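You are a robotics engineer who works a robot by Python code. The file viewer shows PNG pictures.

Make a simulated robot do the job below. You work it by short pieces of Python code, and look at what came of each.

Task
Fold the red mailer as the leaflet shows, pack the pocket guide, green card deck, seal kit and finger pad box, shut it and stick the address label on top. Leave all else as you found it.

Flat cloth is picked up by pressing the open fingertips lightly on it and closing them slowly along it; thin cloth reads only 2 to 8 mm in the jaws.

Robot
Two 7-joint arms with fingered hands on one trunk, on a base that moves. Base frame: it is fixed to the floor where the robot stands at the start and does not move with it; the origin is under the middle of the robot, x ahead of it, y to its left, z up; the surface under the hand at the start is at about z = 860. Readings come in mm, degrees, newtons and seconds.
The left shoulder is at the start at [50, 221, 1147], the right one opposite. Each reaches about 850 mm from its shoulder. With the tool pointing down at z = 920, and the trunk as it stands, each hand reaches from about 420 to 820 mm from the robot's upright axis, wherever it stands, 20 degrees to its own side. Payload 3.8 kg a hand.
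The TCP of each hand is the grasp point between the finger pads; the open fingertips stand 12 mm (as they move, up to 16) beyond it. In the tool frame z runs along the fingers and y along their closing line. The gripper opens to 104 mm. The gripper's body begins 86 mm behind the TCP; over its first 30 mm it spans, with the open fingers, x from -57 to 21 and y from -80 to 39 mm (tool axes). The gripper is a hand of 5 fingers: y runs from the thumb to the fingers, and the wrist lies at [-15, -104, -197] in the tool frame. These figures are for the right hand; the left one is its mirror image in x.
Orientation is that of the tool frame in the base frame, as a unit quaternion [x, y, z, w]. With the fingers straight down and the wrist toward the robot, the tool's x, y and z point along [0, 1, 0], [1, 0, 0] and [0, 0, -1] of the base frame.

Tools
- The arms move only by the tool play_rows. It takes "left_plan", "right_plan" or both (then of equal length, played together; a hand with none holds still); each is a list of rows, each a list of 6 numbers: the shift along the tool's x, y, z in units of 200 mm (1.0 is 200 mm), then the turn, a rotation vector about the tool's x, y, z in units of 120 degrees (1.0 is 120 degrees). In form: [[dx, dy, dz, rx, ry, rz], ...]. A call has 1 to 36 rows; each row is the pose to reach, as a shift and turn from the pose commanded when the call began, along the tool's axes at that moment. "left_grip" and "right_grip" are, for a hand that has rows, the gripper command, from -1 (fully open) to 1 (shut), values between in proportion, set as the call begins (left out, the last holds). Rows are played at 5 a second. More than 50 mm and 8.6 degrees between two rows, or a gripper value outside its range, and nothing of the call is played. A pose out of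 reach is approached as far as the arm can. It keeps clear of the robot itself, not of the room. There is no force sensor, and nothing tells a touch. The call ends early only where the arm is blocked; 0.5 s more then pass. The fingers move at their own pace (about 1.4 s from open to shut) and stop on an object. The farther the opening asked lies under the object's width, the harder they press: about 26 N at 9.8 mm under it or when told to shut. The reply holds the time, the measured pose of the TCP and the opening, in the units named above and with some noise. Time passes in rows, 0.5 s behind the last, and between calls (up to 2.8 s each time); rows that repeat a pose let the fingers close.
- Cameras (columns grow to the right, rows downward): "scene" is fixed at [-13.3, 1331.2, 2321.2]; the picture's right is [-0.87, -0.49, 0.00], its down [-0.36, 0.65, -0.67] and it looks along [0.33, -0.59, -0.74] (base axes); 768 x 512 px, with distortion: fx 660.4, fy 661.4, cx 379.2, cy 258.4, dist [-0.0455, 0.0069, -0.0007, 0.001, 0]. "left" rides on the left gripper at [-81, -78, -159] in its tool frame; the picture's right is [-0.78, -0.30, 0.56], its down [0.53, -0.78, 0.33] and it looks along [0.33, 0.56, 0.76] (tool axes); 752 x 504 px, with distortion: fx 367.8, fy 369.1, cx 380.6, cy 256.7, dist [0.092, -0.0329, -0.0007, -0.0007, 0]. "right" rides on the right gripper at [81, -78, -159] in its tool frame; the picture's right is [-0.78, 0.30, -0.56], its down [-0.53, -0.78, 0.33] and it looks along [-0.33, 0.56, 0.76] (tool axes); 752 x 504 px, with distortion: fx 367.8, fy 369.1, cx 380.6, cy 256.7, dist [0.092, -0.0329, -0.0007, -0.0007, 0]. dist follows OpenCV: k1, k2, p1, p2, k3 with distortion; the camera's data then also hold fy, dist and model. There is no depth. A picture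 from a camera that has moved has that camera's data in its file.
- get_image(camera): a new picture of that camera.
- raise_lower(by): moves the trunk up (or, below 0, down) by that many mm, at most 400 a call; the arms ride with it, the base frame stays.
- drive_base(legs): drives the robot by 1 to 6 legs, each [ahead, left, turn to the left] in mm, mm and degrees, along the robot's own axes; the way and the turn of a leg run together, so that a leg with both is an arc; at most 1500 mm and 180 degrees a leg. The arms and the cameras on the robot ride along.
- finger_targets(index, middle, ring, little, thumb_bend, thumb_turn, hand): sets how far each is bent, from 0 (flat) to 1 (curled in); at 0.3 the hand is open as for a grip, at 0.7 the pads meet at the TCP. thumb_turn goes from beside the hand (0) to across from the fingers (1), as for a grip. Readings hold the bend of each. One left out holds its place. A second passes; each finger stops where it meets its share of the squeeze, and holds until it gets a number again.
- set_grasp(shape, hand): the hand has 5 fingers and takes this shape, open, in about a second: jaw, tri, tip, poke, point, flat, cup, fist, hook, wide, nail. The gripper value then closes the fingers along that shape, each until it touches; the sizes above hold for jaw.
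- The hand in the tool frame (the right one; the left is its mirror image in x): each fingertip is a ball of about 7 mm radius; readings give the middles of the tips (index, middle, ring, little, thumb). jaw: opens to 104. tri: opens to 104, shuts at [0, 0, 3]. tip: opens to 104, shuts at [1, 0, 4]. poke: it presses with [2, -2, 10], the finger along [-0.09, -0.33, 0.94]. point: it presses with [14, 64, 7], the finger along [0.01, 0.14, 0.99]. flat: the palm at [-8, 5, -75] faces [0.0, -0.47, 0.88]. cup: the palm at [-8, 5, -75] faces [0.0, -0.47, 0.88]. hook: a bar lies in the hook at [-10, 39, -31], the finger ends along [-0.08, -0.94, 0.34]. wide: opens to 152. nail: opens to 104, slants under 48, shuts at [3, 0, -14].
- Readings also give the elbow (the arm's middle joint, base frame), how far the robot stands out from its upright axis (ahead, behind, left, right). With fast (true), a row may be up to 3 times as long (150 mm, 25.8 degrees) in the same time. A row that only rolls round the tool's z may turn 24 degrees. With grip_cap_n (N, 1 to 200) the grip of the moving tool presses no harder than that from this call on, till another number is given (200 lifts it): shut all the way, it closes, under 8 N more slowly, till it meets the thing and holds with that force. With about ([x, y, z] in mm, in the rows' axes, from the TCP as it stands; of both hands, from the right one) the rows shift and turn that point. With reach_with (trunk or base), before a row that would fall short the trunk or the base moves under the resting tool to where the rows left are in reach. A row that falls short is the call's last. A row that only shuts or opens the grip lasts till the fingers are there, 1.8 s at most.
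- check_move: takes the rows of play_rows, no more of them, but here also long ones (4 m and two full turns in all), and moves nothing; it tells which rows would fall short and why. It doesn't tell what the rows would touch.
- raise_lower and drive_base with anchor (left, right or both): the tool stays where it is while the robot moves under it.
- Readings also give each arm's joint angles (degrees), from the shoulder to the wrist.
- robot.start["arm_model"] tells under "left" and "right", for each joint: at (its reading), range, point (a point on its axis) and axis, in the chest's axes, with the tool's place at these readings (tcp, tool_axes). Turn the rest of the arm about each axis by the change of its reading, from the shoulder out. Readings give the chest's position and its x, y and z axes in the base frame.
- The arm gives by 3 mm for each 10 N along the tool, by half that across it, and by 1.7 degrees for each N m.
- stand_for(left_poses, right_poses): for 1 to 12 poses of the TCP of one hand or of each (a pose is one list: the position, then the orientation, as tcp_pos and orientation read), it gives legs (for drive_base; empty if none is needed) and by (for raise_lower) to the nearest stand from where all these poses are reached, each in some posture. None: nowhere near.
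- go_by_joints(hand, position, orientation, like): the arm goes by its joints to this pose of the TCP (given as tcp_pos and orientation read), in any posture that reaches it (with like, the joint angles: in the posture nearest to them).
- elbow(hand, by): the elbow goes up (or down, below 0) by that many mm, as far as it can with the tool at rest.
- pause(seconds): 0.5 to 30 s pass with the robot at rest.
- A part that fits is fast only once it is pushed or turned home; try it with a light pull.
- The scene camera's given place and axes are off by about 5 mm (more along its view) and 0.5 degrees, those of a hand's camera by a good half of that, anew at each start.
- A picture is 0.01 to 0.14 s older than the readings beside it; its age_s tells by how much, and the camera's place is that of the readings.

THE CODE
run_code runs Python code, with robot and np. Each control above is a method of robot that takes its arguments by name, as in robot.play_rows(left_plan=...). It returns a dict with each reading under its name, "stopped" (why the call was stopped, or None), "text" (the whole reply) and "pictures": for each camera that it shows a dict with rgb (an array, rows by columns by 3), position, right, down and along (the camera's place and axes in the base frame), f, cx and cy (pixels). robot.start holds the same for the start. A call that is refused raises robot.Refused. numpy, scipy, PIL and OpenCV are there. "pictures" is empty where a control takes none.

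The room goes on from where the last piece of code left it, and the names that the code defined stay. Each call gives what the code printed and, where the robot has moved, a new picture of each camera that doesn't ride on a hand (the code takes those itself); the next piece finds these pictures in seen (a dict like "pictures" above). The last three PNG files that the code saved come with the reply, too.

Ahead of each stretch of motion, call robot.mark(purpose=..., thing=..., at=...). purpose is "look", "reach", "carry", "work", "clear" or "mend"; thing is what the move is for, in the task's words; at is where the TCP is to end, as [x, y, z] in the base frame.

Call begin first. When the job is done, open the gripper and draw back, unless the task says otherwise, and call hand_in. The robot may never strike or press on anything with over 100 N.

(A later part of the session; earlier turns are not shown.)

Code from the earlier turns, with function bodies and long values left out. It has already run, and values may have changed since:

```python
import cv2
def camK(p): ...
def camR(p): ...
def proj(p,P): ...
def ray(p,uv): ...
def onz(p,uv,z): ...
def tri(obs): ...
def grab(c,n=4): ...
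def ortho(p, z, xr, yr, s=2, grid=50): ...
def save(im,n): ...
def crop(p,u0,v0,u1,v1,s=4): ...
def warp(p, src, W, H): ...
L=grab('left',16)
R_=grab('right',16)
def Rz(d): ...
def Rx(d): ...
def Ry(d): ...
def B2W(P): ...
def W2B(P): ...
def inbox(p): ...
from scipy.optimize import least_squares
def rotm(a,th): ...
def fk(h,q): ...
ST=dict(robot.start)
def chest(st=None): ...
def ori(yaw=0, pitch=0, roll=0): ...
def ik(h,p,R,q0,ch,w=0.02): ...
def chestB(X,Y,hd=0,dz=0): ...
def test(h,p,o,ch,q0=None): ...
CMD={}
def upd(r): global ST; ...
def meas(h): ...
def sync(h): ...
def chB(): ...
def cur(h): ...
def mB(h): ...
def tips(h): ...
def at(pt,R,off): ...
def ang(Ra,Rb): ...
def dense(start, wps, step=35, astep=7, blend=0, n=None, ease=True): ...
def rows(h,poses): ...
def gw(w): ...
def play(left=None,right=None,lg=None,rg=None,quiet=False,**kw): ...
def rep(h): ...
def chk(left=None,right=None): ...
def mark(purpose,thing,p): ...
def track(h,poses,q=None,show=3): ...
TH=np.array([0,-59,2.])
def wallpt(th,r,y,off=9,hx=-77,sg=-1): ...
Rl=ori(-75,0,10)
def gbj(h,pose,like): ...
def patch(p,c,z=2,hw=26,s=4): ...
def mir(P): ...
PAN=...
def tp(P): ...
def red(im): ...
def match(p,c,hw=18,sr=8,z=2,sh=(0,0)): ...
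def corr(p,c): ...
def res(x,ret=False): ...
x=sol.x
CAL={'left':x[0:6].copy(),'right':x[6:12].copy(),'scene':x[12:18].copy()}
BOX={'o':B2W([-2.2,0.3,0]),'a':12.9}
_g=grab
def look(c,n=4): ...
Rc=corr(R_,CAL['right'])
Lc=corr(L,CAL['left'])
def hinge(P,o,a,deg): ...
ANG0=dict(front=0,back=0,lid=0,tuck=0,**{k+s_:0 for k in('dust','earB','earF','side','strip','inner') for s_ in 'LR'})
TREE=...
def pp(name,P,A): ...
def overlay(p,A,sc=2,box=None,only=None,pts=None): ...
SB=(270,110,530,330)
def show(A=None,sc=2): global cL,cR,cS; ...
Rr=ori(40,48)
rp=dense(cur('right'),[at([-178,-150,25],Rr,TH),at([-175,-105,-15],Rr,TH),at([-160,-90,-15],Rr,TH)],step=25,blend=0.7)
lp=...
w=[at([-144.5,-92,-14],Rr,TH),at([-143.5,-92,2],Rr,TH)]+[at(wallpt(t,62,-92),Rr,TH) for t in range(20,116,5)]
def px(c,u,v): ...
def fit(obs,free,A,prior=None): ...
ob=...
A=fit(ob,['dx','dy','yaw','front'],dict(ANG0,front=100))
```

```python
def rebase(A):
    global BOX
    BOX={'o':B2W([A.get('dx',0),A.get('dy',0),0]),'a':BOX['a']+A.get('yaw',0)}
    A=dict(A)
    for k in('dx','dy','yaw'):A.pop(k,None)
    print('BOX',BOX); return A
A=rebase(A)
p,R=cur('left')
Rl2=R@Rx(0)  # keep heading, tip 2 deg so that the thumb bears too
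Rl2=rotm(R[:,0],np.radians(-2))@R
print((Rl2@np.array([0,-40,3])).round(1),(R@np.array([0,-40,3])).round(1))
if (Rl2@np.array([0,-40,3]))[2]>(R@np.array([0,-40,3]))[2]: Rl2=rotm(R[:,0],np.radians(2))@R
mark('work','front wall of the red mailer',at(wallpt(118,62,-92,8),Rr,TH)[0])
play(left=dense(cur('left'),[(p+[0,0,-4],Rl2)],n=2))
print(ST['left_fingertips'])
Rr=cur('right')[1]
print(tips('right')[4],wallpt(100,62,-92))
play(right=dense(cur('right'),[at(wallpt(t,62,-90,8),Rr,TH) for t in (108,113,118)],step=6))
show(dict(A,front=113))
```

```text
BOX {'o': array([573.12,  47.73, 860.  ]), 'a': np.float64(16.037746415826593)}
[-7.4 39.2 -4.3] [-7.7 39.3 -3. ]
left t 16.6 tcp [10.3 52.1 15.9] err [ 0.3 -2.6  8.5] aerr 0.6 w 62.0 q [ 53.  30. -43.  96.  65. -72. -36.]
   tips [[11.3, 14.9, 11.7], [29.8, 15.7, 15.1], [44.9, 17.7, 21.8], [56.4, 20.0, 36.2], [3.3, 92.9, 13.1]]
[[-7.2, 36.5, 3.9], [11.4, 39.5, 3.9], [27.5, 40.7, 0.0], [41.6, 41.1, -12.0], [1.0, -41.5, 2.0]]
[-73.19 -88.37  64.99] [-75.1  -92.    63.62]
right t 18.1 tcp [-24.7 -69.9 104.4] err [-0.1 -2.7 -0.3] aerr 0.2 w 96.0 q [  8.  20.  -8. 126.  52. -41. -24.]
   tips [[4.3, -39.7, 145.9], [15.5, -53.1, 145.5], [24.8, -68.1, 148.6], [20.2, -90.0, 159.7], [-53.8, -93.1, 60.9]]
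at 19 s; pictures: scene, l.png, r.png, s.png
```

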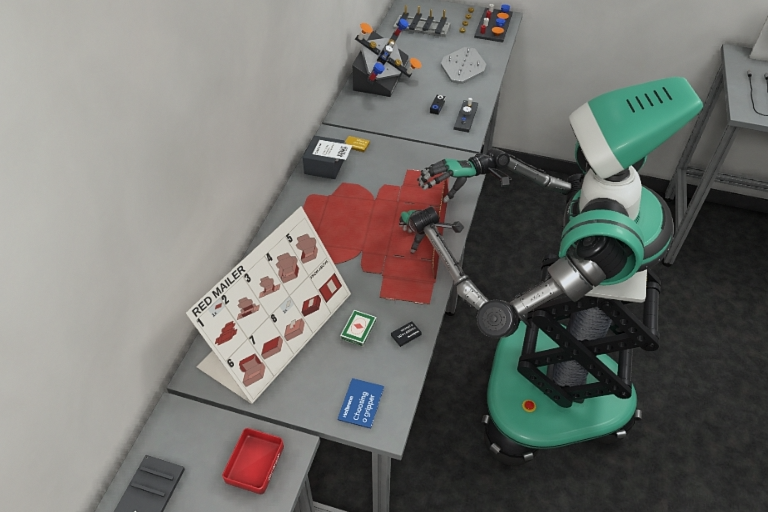

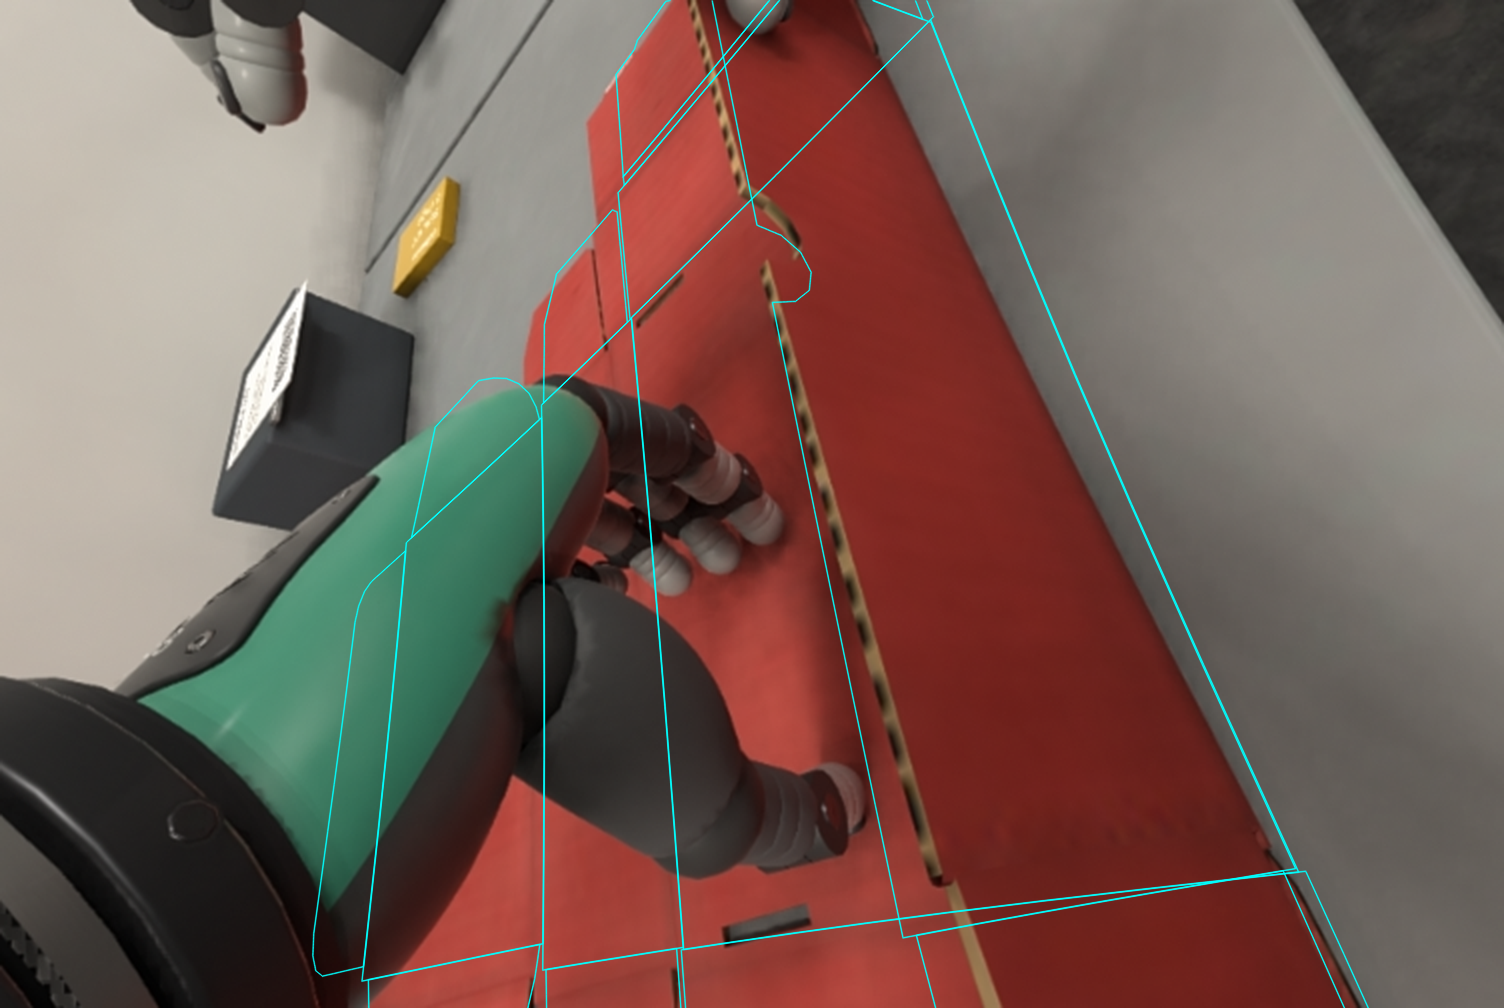

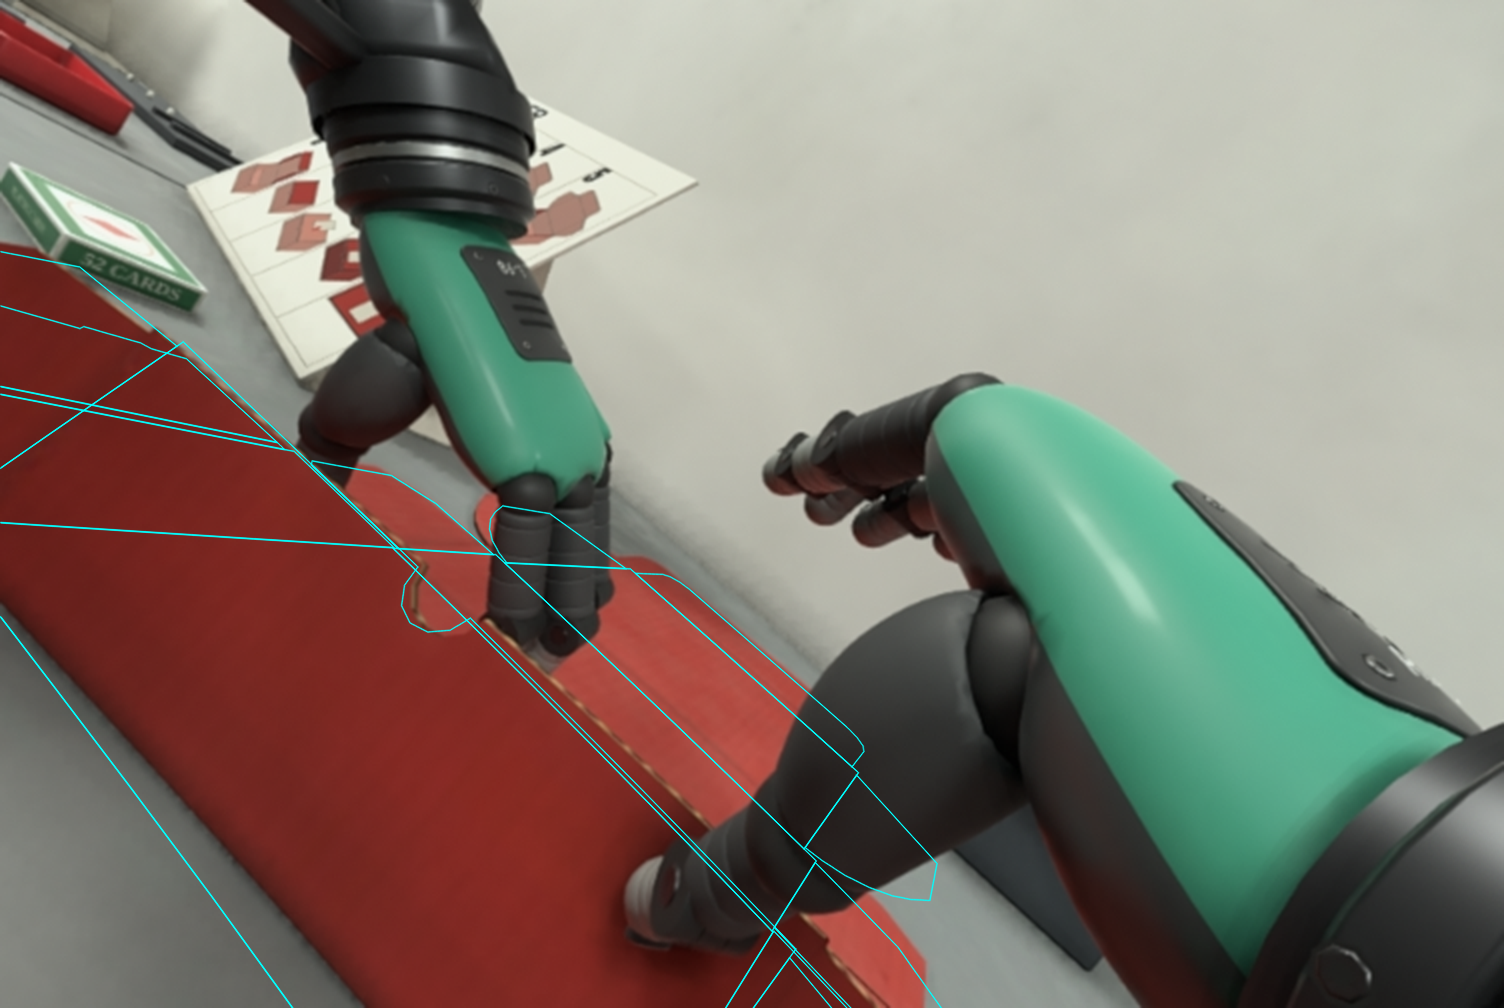

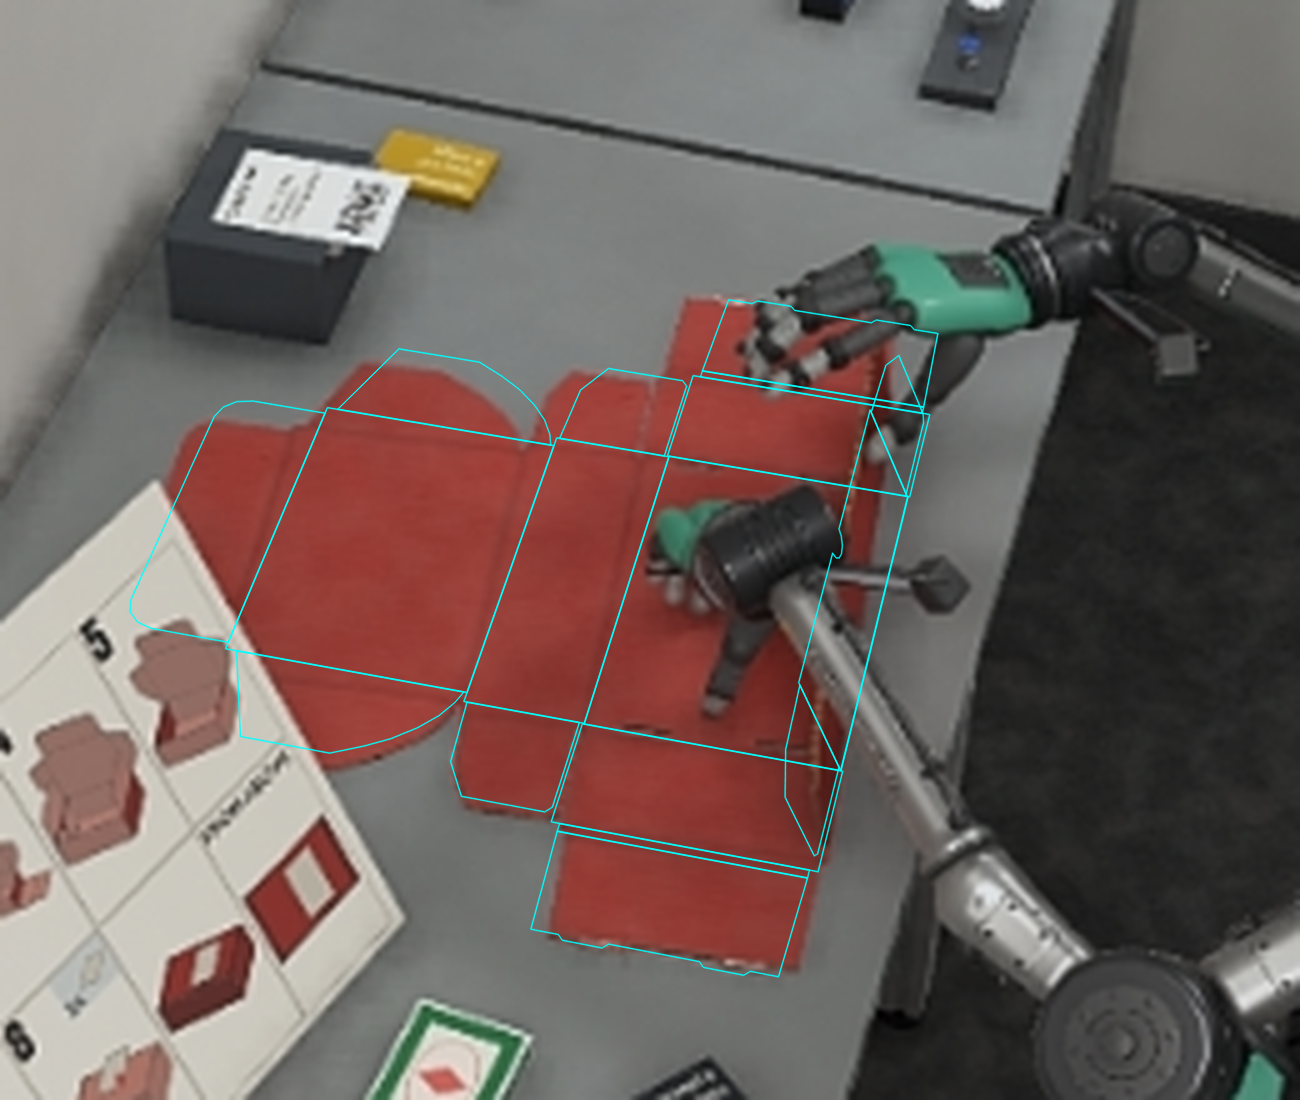

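```python
ob=[('l','base',(40.5,-115),(659,300)),('l','base',(40.5,115),(767,925)),('l','front',(-152,118),(940,883)),('l','front',(-152,10.5),(767,264)),('l','front',(-152,-10.5),(744,190)),
 ('l','innerR',(71,-276.5),(587,123)),('s','innerR',(71,-276.5),(686,298)),('s','innerL',(71,276.5),(550,935)),('s','innerL',(-71,276.5),(797,970)),('s','dustR',(273,-176.5),(366,362)),('r','front',(-152,-10.5),(487,620)),
 ('l','front',[(-77.5,-118),(-77.5,118)],(1000,304)),('l','front',[(-77.5,-118),(-77.5,118)],(1200,718)),('r','front',[(-77.5,-118),(-77.5,118)],(200,822))]
A1=fit(ob,['dx','dy','yaw','front'],A)
A2=fit(ob,['dx','dy','yaw','front','tx','ty','dz'],A)
save(overlay(cL,A1),'l');save(overlay(cR,A1),'r')
def tcp_from_cam(h,n=12):
    ps=[robot.get_image(camera=h)['pictures'][h] for i in range(n)]
    o=np.array([81 if h=='right' else -81,-78,-159.])
    return np.array([W2B(q['position']) for q in ps]).std(0),np.array([W2B(q['position']) for q in ps]).mean(0)
print(tcp_from_cam('left'),cur('left')[0]+cur('left')[1]@np.array([-81,-78,-159.]))
save(np.hstack([crop(cL,60,0,180,90,6),crop(cL,330,200,450,290,6)]),'tips')
```

```text
{'dx': 9.7, 'dy': -1.1, 'yaw': 3.7, 'front': 103.1} res [ 0.7 -0.5  0.8  0.5  0.3 -0.4 -1.1 -0.4  0.5  0.7 -0.2 -2.2  0.2 -0.2 -1.3  0.1 -0.6  0.1 -0.9 -0.4  0.1 -1.2 -1.5  1.1 -2. ]
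{'dx': 9.7, 'dy': -0.9, 'yaw': 3.7, 'front': 103.3, 'tx': 0.2, 'ty': -0.2, 'dz': -0.0} res [ 0.9 -0.1  0.3  1.1  0.1 -0.8 -0.7 -0.3  1.   1.   0.3 -1.5  0.1 -0.  -1.3 -0.1 -0.5 -0.  -0.9 -0.4 -0.1 -0.5 -1.3  1.2 -1.7]
(array([0.05, 0.01, 0.06]), array([-110.5 ,  111.02,  156.9 ])) [-111.81  114.45  147.14]
at 21 s; pictures: l.png, r.png, tips.png
```

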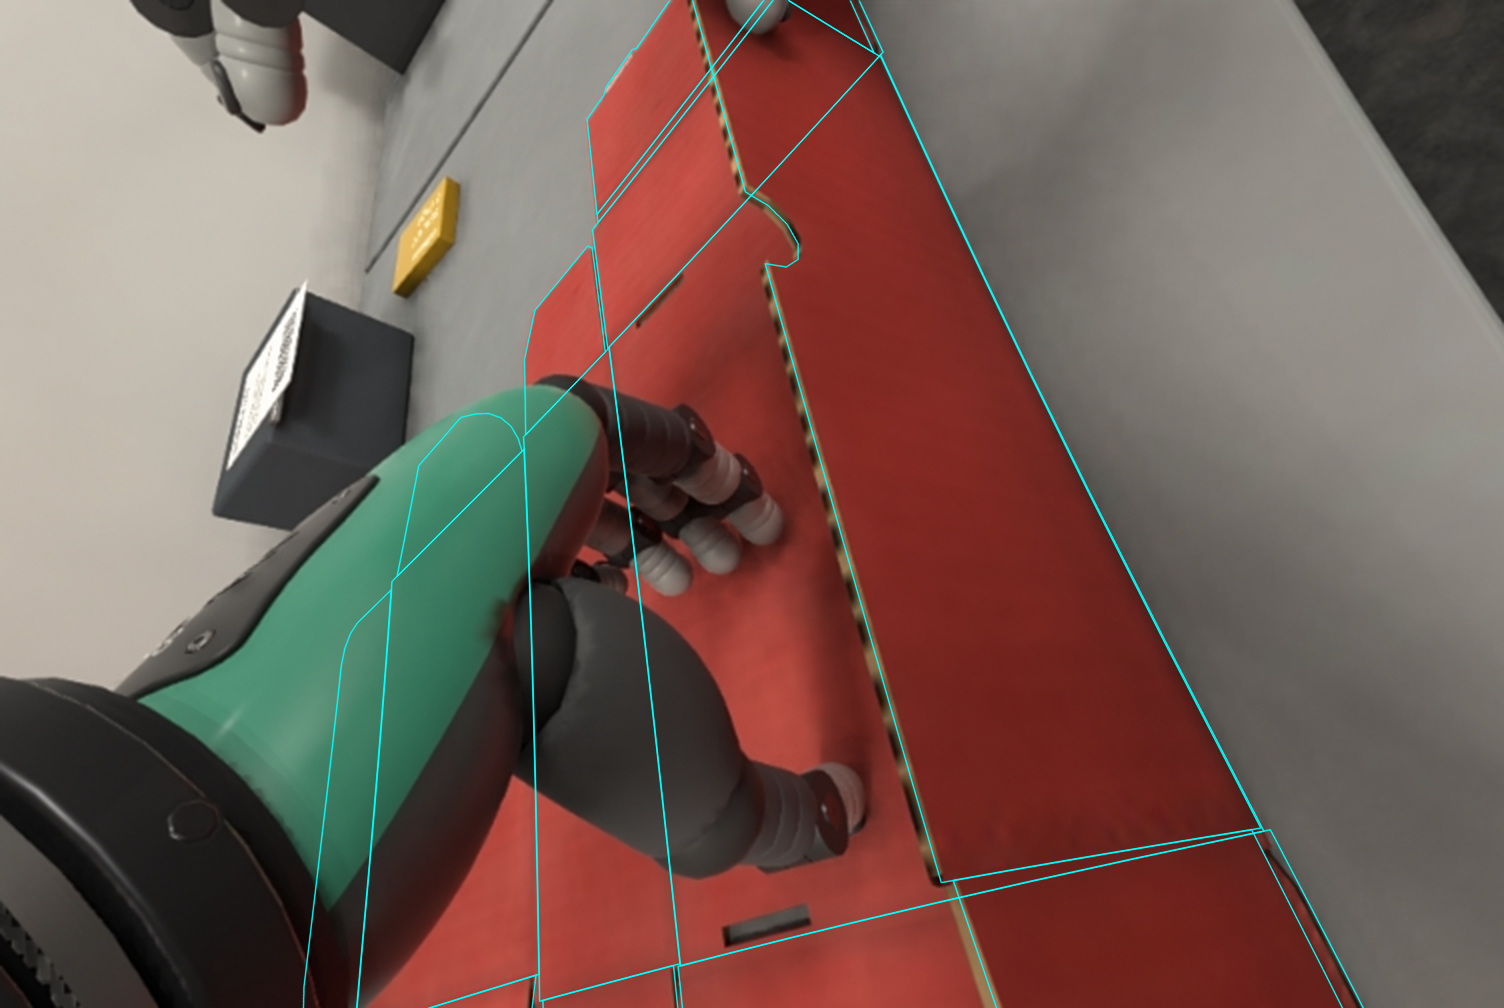

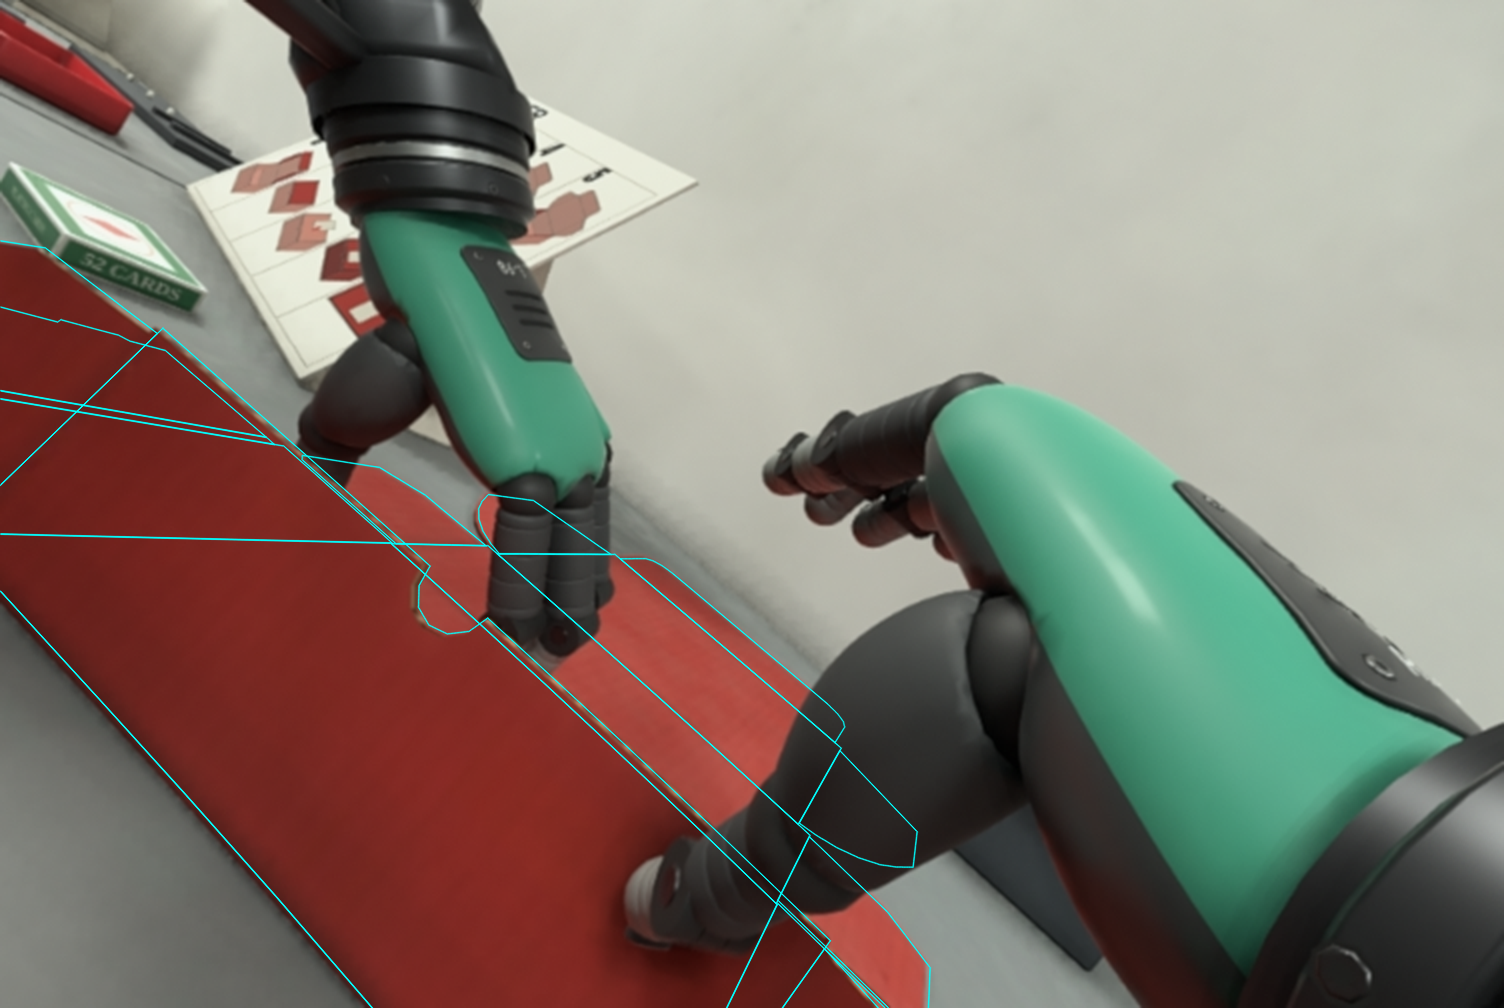

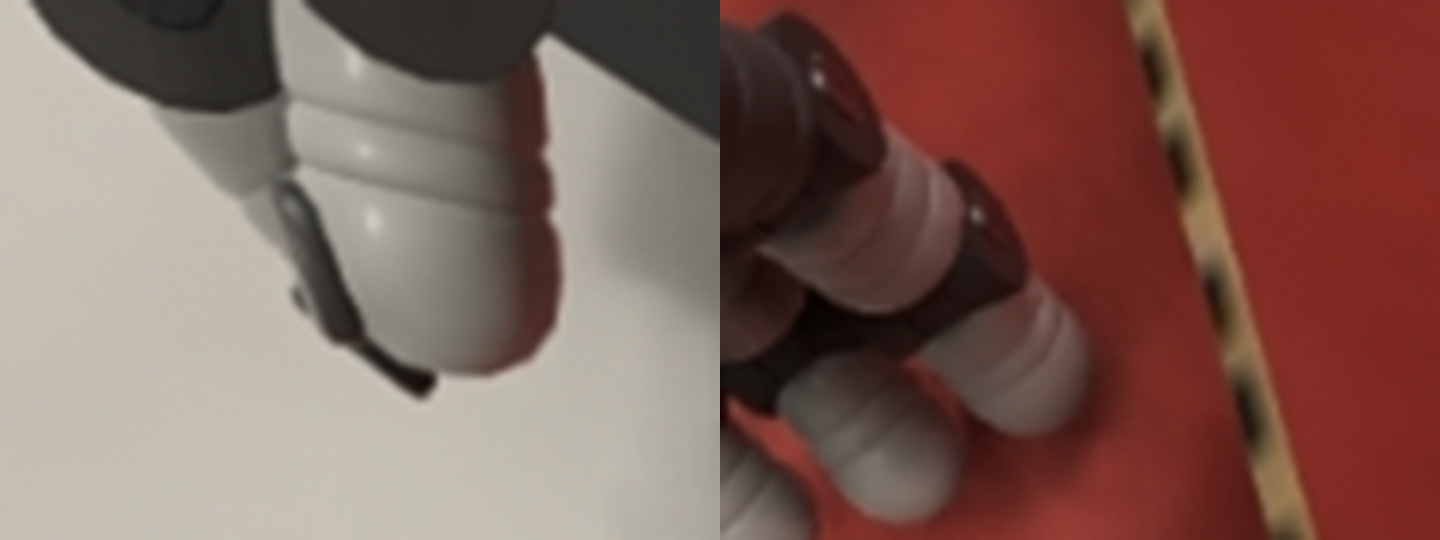

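```python
A=rebase(A1);Rr=cur('right')[1]
print(tips('right')[4])
mark('clear','front wall of the red mailer',at([-120,-85,55],Rr,TH)[0])
play(right=dense(cur('right'),[at([-92,-88,64],Rr,TH),at([-120,-85,55],Rr,TH)],step=16))
show(dict(A,front=80))
```

```text
BOX {'o': array([582.72,  49.39, 860.  ]), 'a': np.float64(19.735831848552703)}
[-69.34 -87.77  60.94]
right t 22.4 tcp [-87.4 -64.4 100.9] err [ 0.8 -0.1  0.7] aerr 0.1 w 98.4 q [ -2.  21.  -5. 136.  52. -40. -25.]
   tips [[-56.7, -36.1, 142.6], [-46.3, -50.1, 142.2], [-38.0, -65.7, 145.2], [-44.0, -87.3, 156.3], [-120.6, -86.6, 55.2]]
at 22 s; pictures: scene, l.png, r.png, s.png
```

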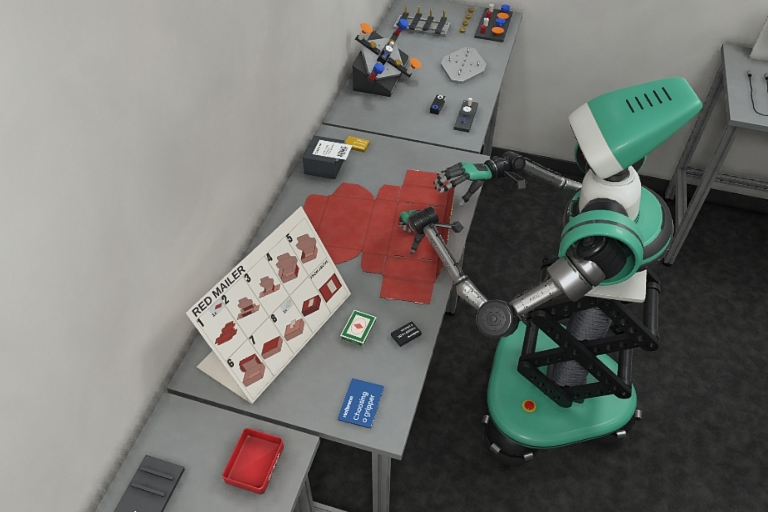

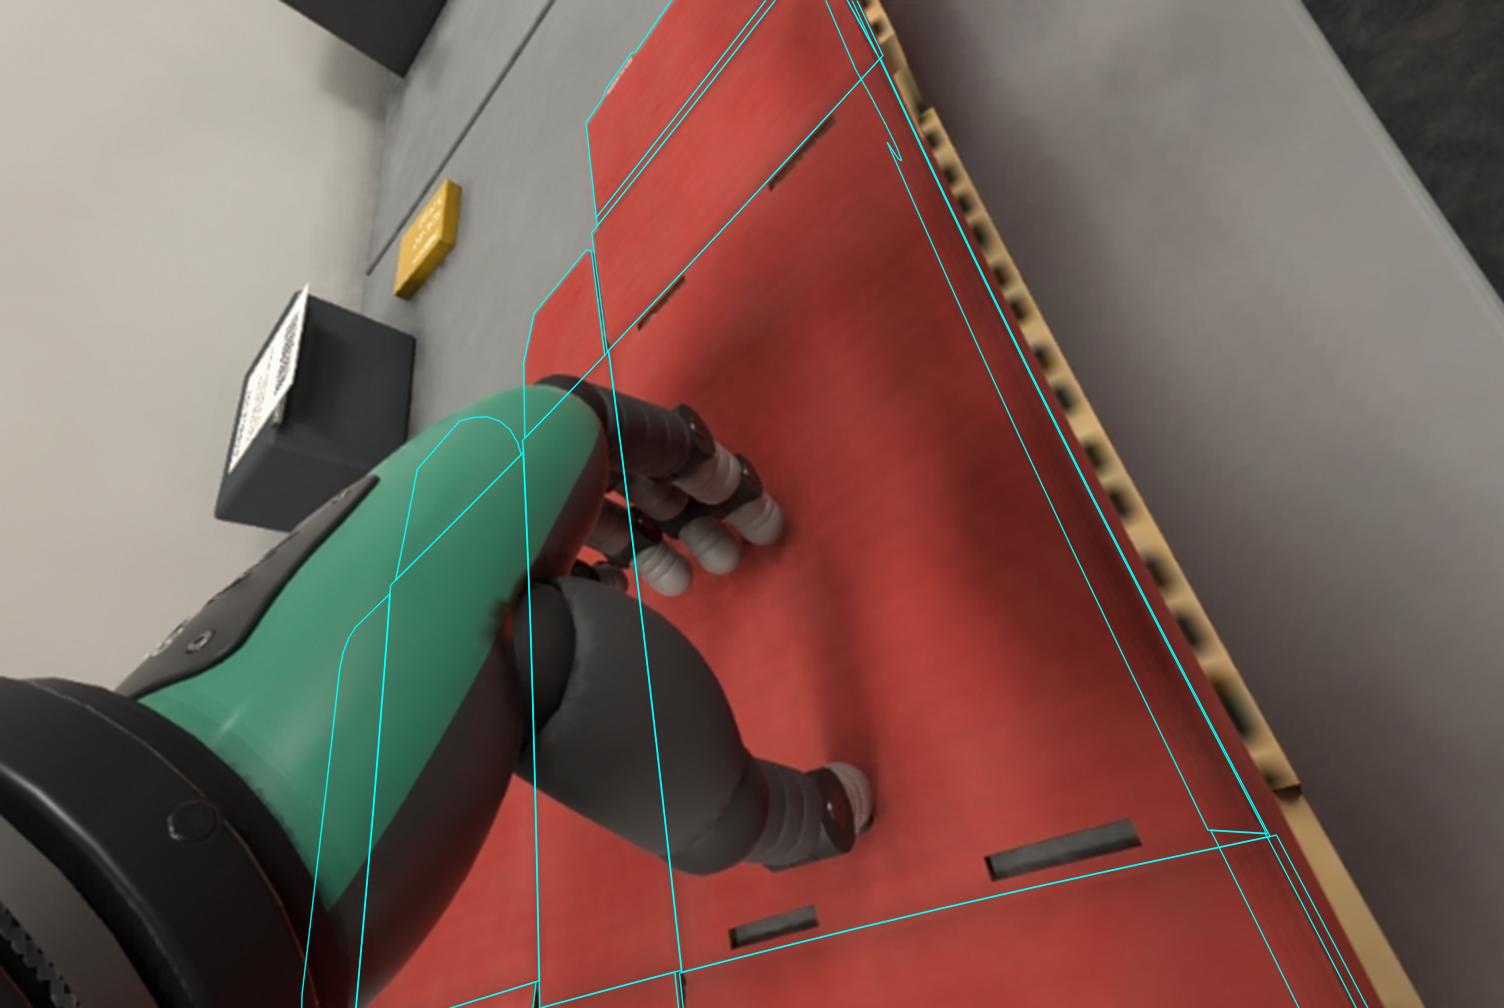

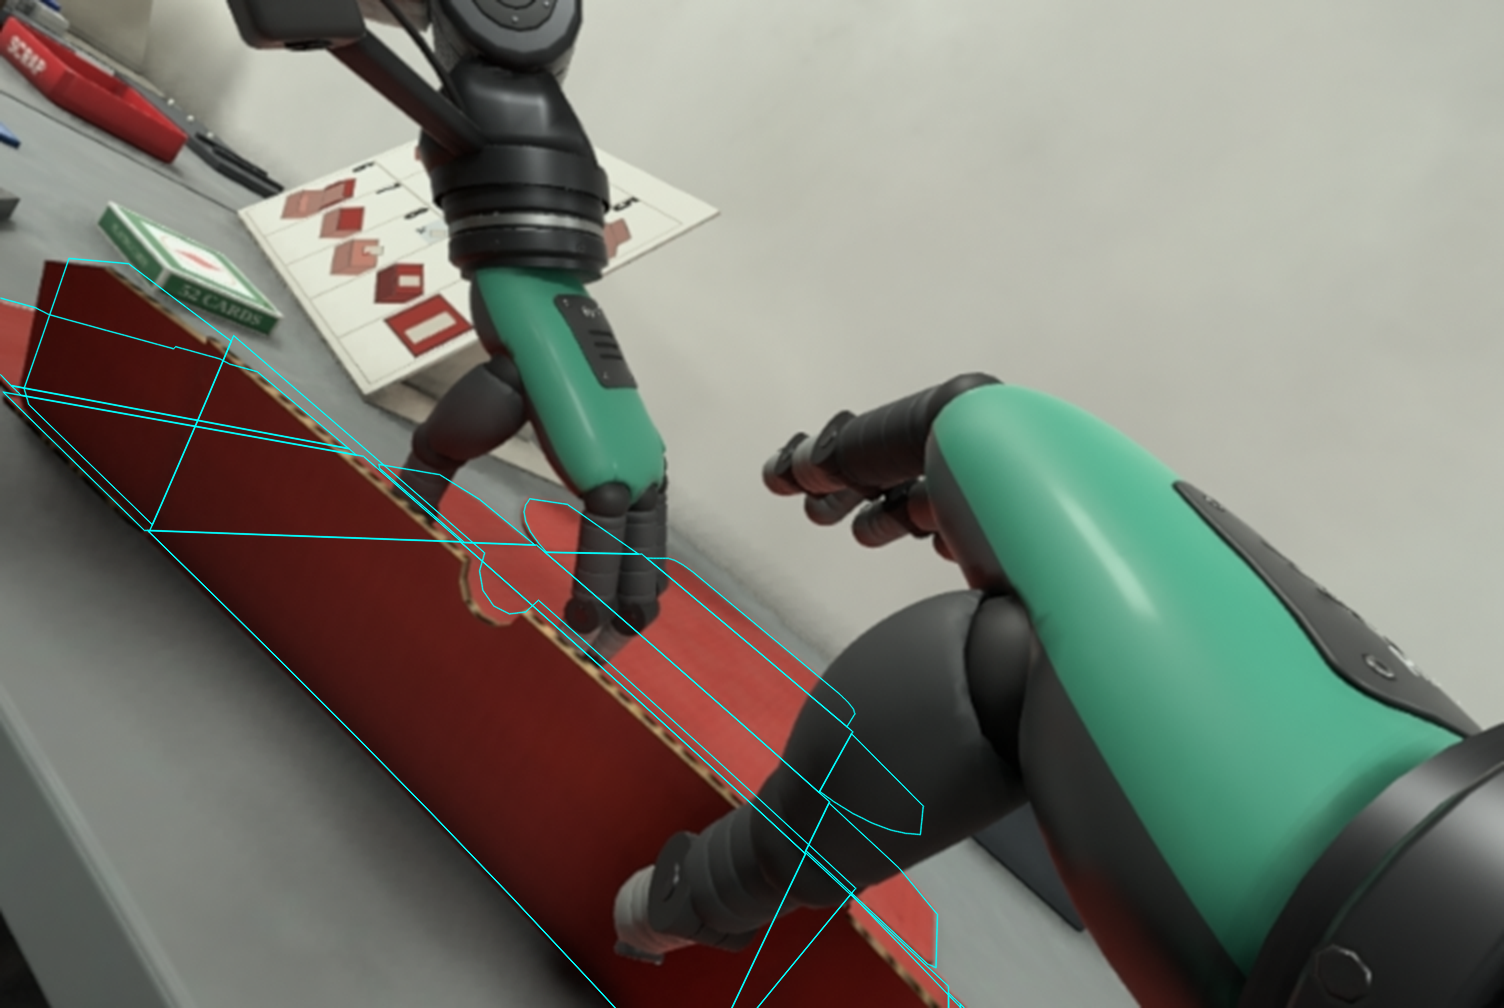

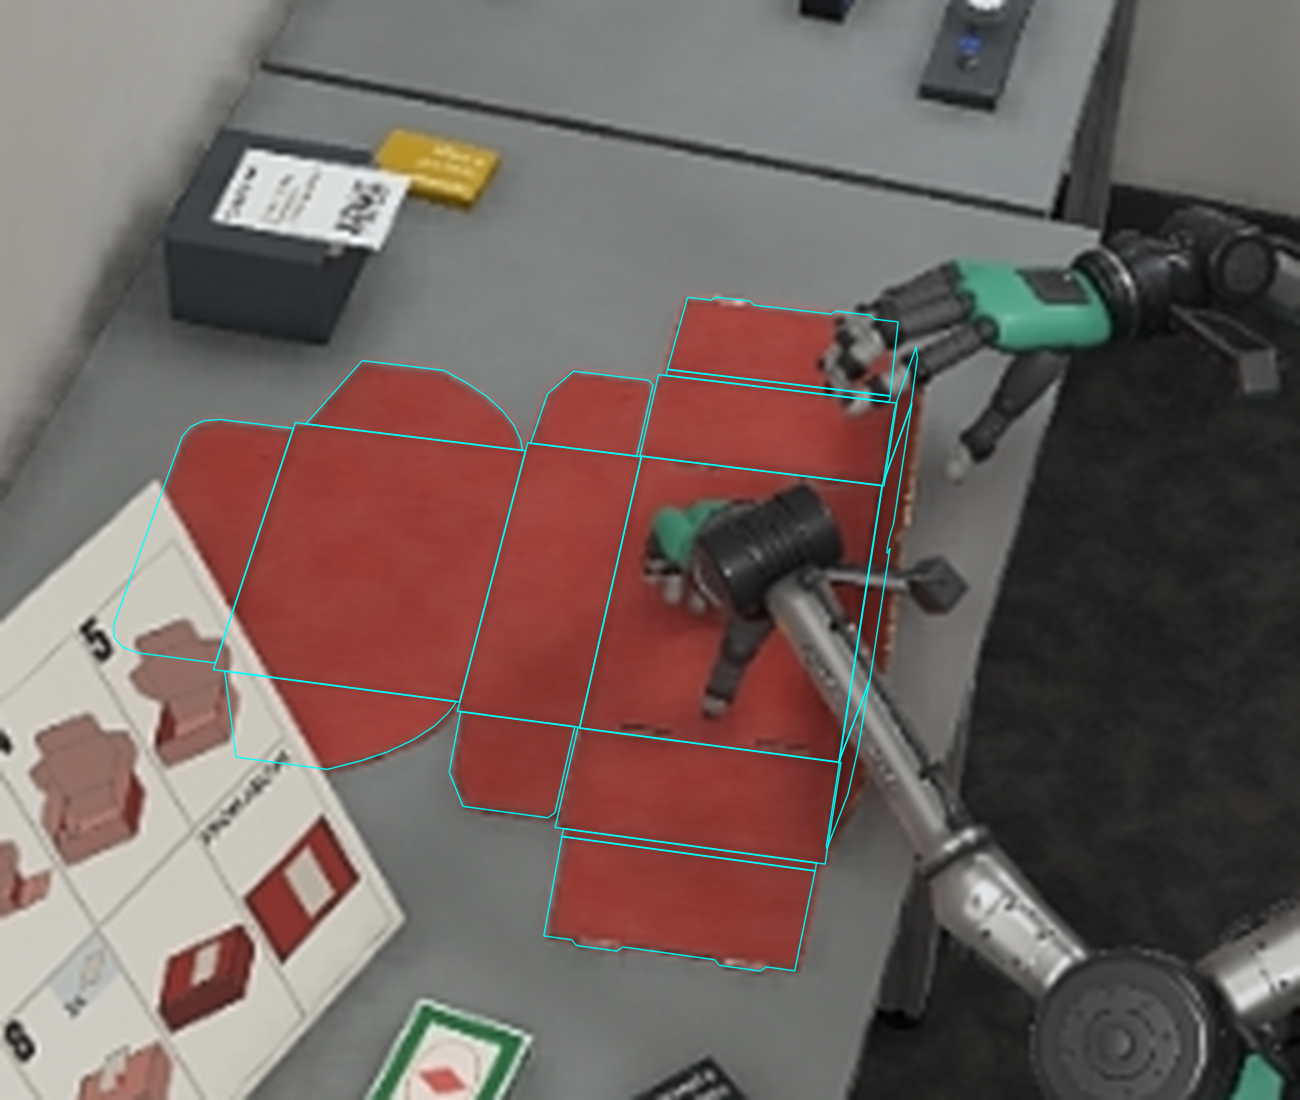

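```python
A=fit([('l','front',(-152,118),(1280,793)),('l','front',(-152,10.5),(921,112)),('r','front',(-152,-10.5),(530,610))],['front'],A)
SH=np.array([[6,7,4],[-11,7,4],[-27,8,0],[-42,10,-12],[0,-8,3.]])
def lead(R,n,T=SH):
    d=T@R.T@n; return T[d.argmax()],d
Rp=ori(20,60)
def pushpose(th,y,r=62):
    t=np.radians(th);n=np.array([np.sin(t),0,np.cos(t)])
    return at(wallpt(th,r,y,9.5),Rp,lead(Rp,n)[0])
for th in(74,90,105,120):print(th,lead(Rp,np.array([np.sin(np.radians(th)),0,np.cos(np.radians(th))]))[1],pushpose(th,25)[0])
Rp=ori(15,60)
w0=[(np.array([-135,-35,80.]),ori(24,54)),(pushpose(74,25)[0]+[-15,0,0],Rp)]
rp=dense(cur('right'),w0,step=18,blend=1)
rp+=dense(rp[-1],[pushpose(t,25) for t in range(74,113,6)],step=9)
track('right',rp);rep('left')
mark('work','front wall of the red mailer',rp[-1][0])
play(right=rp,rg=1)
rep('left')
show(dict(A,front=110))
```

```text
{'front': 75.3} res [ 0.8 10.2 -0.1  2.7 -3.7 -2.6]
74 [ 5.44 11.03 14.4  12.98 -3.59] [-116.21   49.     51.05]
90 [ 4.49 10.31 12.99  9.3  -1.32] [-99.49  49.    56.07]
105 [ 3.29  8.9  10.76  5.19  0.91] [-83.12  49.    56.42]
120 [1.86 6.89 7.79 0.72 3.07] [-67.22  49.    52.52]
0 [-95. -60.  97.] e0.0 [ -6.  19.  -6. 137.  50. -38. -26.] el [-564. -251.   12.]
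3 [-130.  -33.   80.] e0.0 [-21.  11. -13. 142.  37. -24. -32.] el [-637. -196.   22.]
6 [-132.   11.   64.] e0.0 [-26.   2. -23. 137.  28. -13. -38.] el [-655. -143.   29.]
9 [-129.   50.   51.] e0.0 [-27.  -5. -30. 129.  23.  -3. -43.] el [-658. -108.   36.]
12 [-110.   50.   53.] e0.0 [-24.  -7. -29. 127.  23.  -5. -43.] el [-640.  -99.   29.]
15 [-87.  50.  57.] e0.0 [-20.  -9. -27. 125.  23.  -7. -42.] el [-618.  -89.   22.]
17 [-76.  50.  56.] e0.0 [-17. -10. -27. 123.  23.  -8. -42.] el [-607.  -87.   18.]
left t 22.4 tcp [ 6.3 53.6 15.8] err [ 2.4 -2.   8.4] aerr 0.8 w 64.3 q [ 54.  30. -43.  96.  65. -72. -36.]
   tips [[6.5, 14.0, 11.8], [23.3, 16.0, 15.0], [38.4, 17.0, 21.8], [50.0, 18.5, 36.2], [2.1, 92.8, 11.7]]
right t 28.4 tcp [-78.4  48.6  56.9] err [-2.8 -1.4  1.3] aerr 0.3 w 0.2 q [ -4.  12. -38. 123. -62. -20.  60.]
   tips [[-74.9, 56.1, 58.5], [-72.7, 38.9, 57.0], [-71.0, 22.5, 59.5], [-56.7, 9.5, 99.9], [-79.7, 48.5, 48.6]]
left t 28.4 tcp [ 6.5 52.9 16.3] err [ 2.7 -2.7  8.9] aerr 0.8 w 63.9 q [ 53.  30. -43.  96.  65. -72. -36.]
   tips [[6.9, 13.3, 12.3], [23.6, 15.3, 15.5], [38.7, 16.3, 22.3], [50.3, 17.8, 36.7], [2.8, 92.5, 12.5]]
at 28 s; pictures: scene, l.png, r.png, s.png
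```

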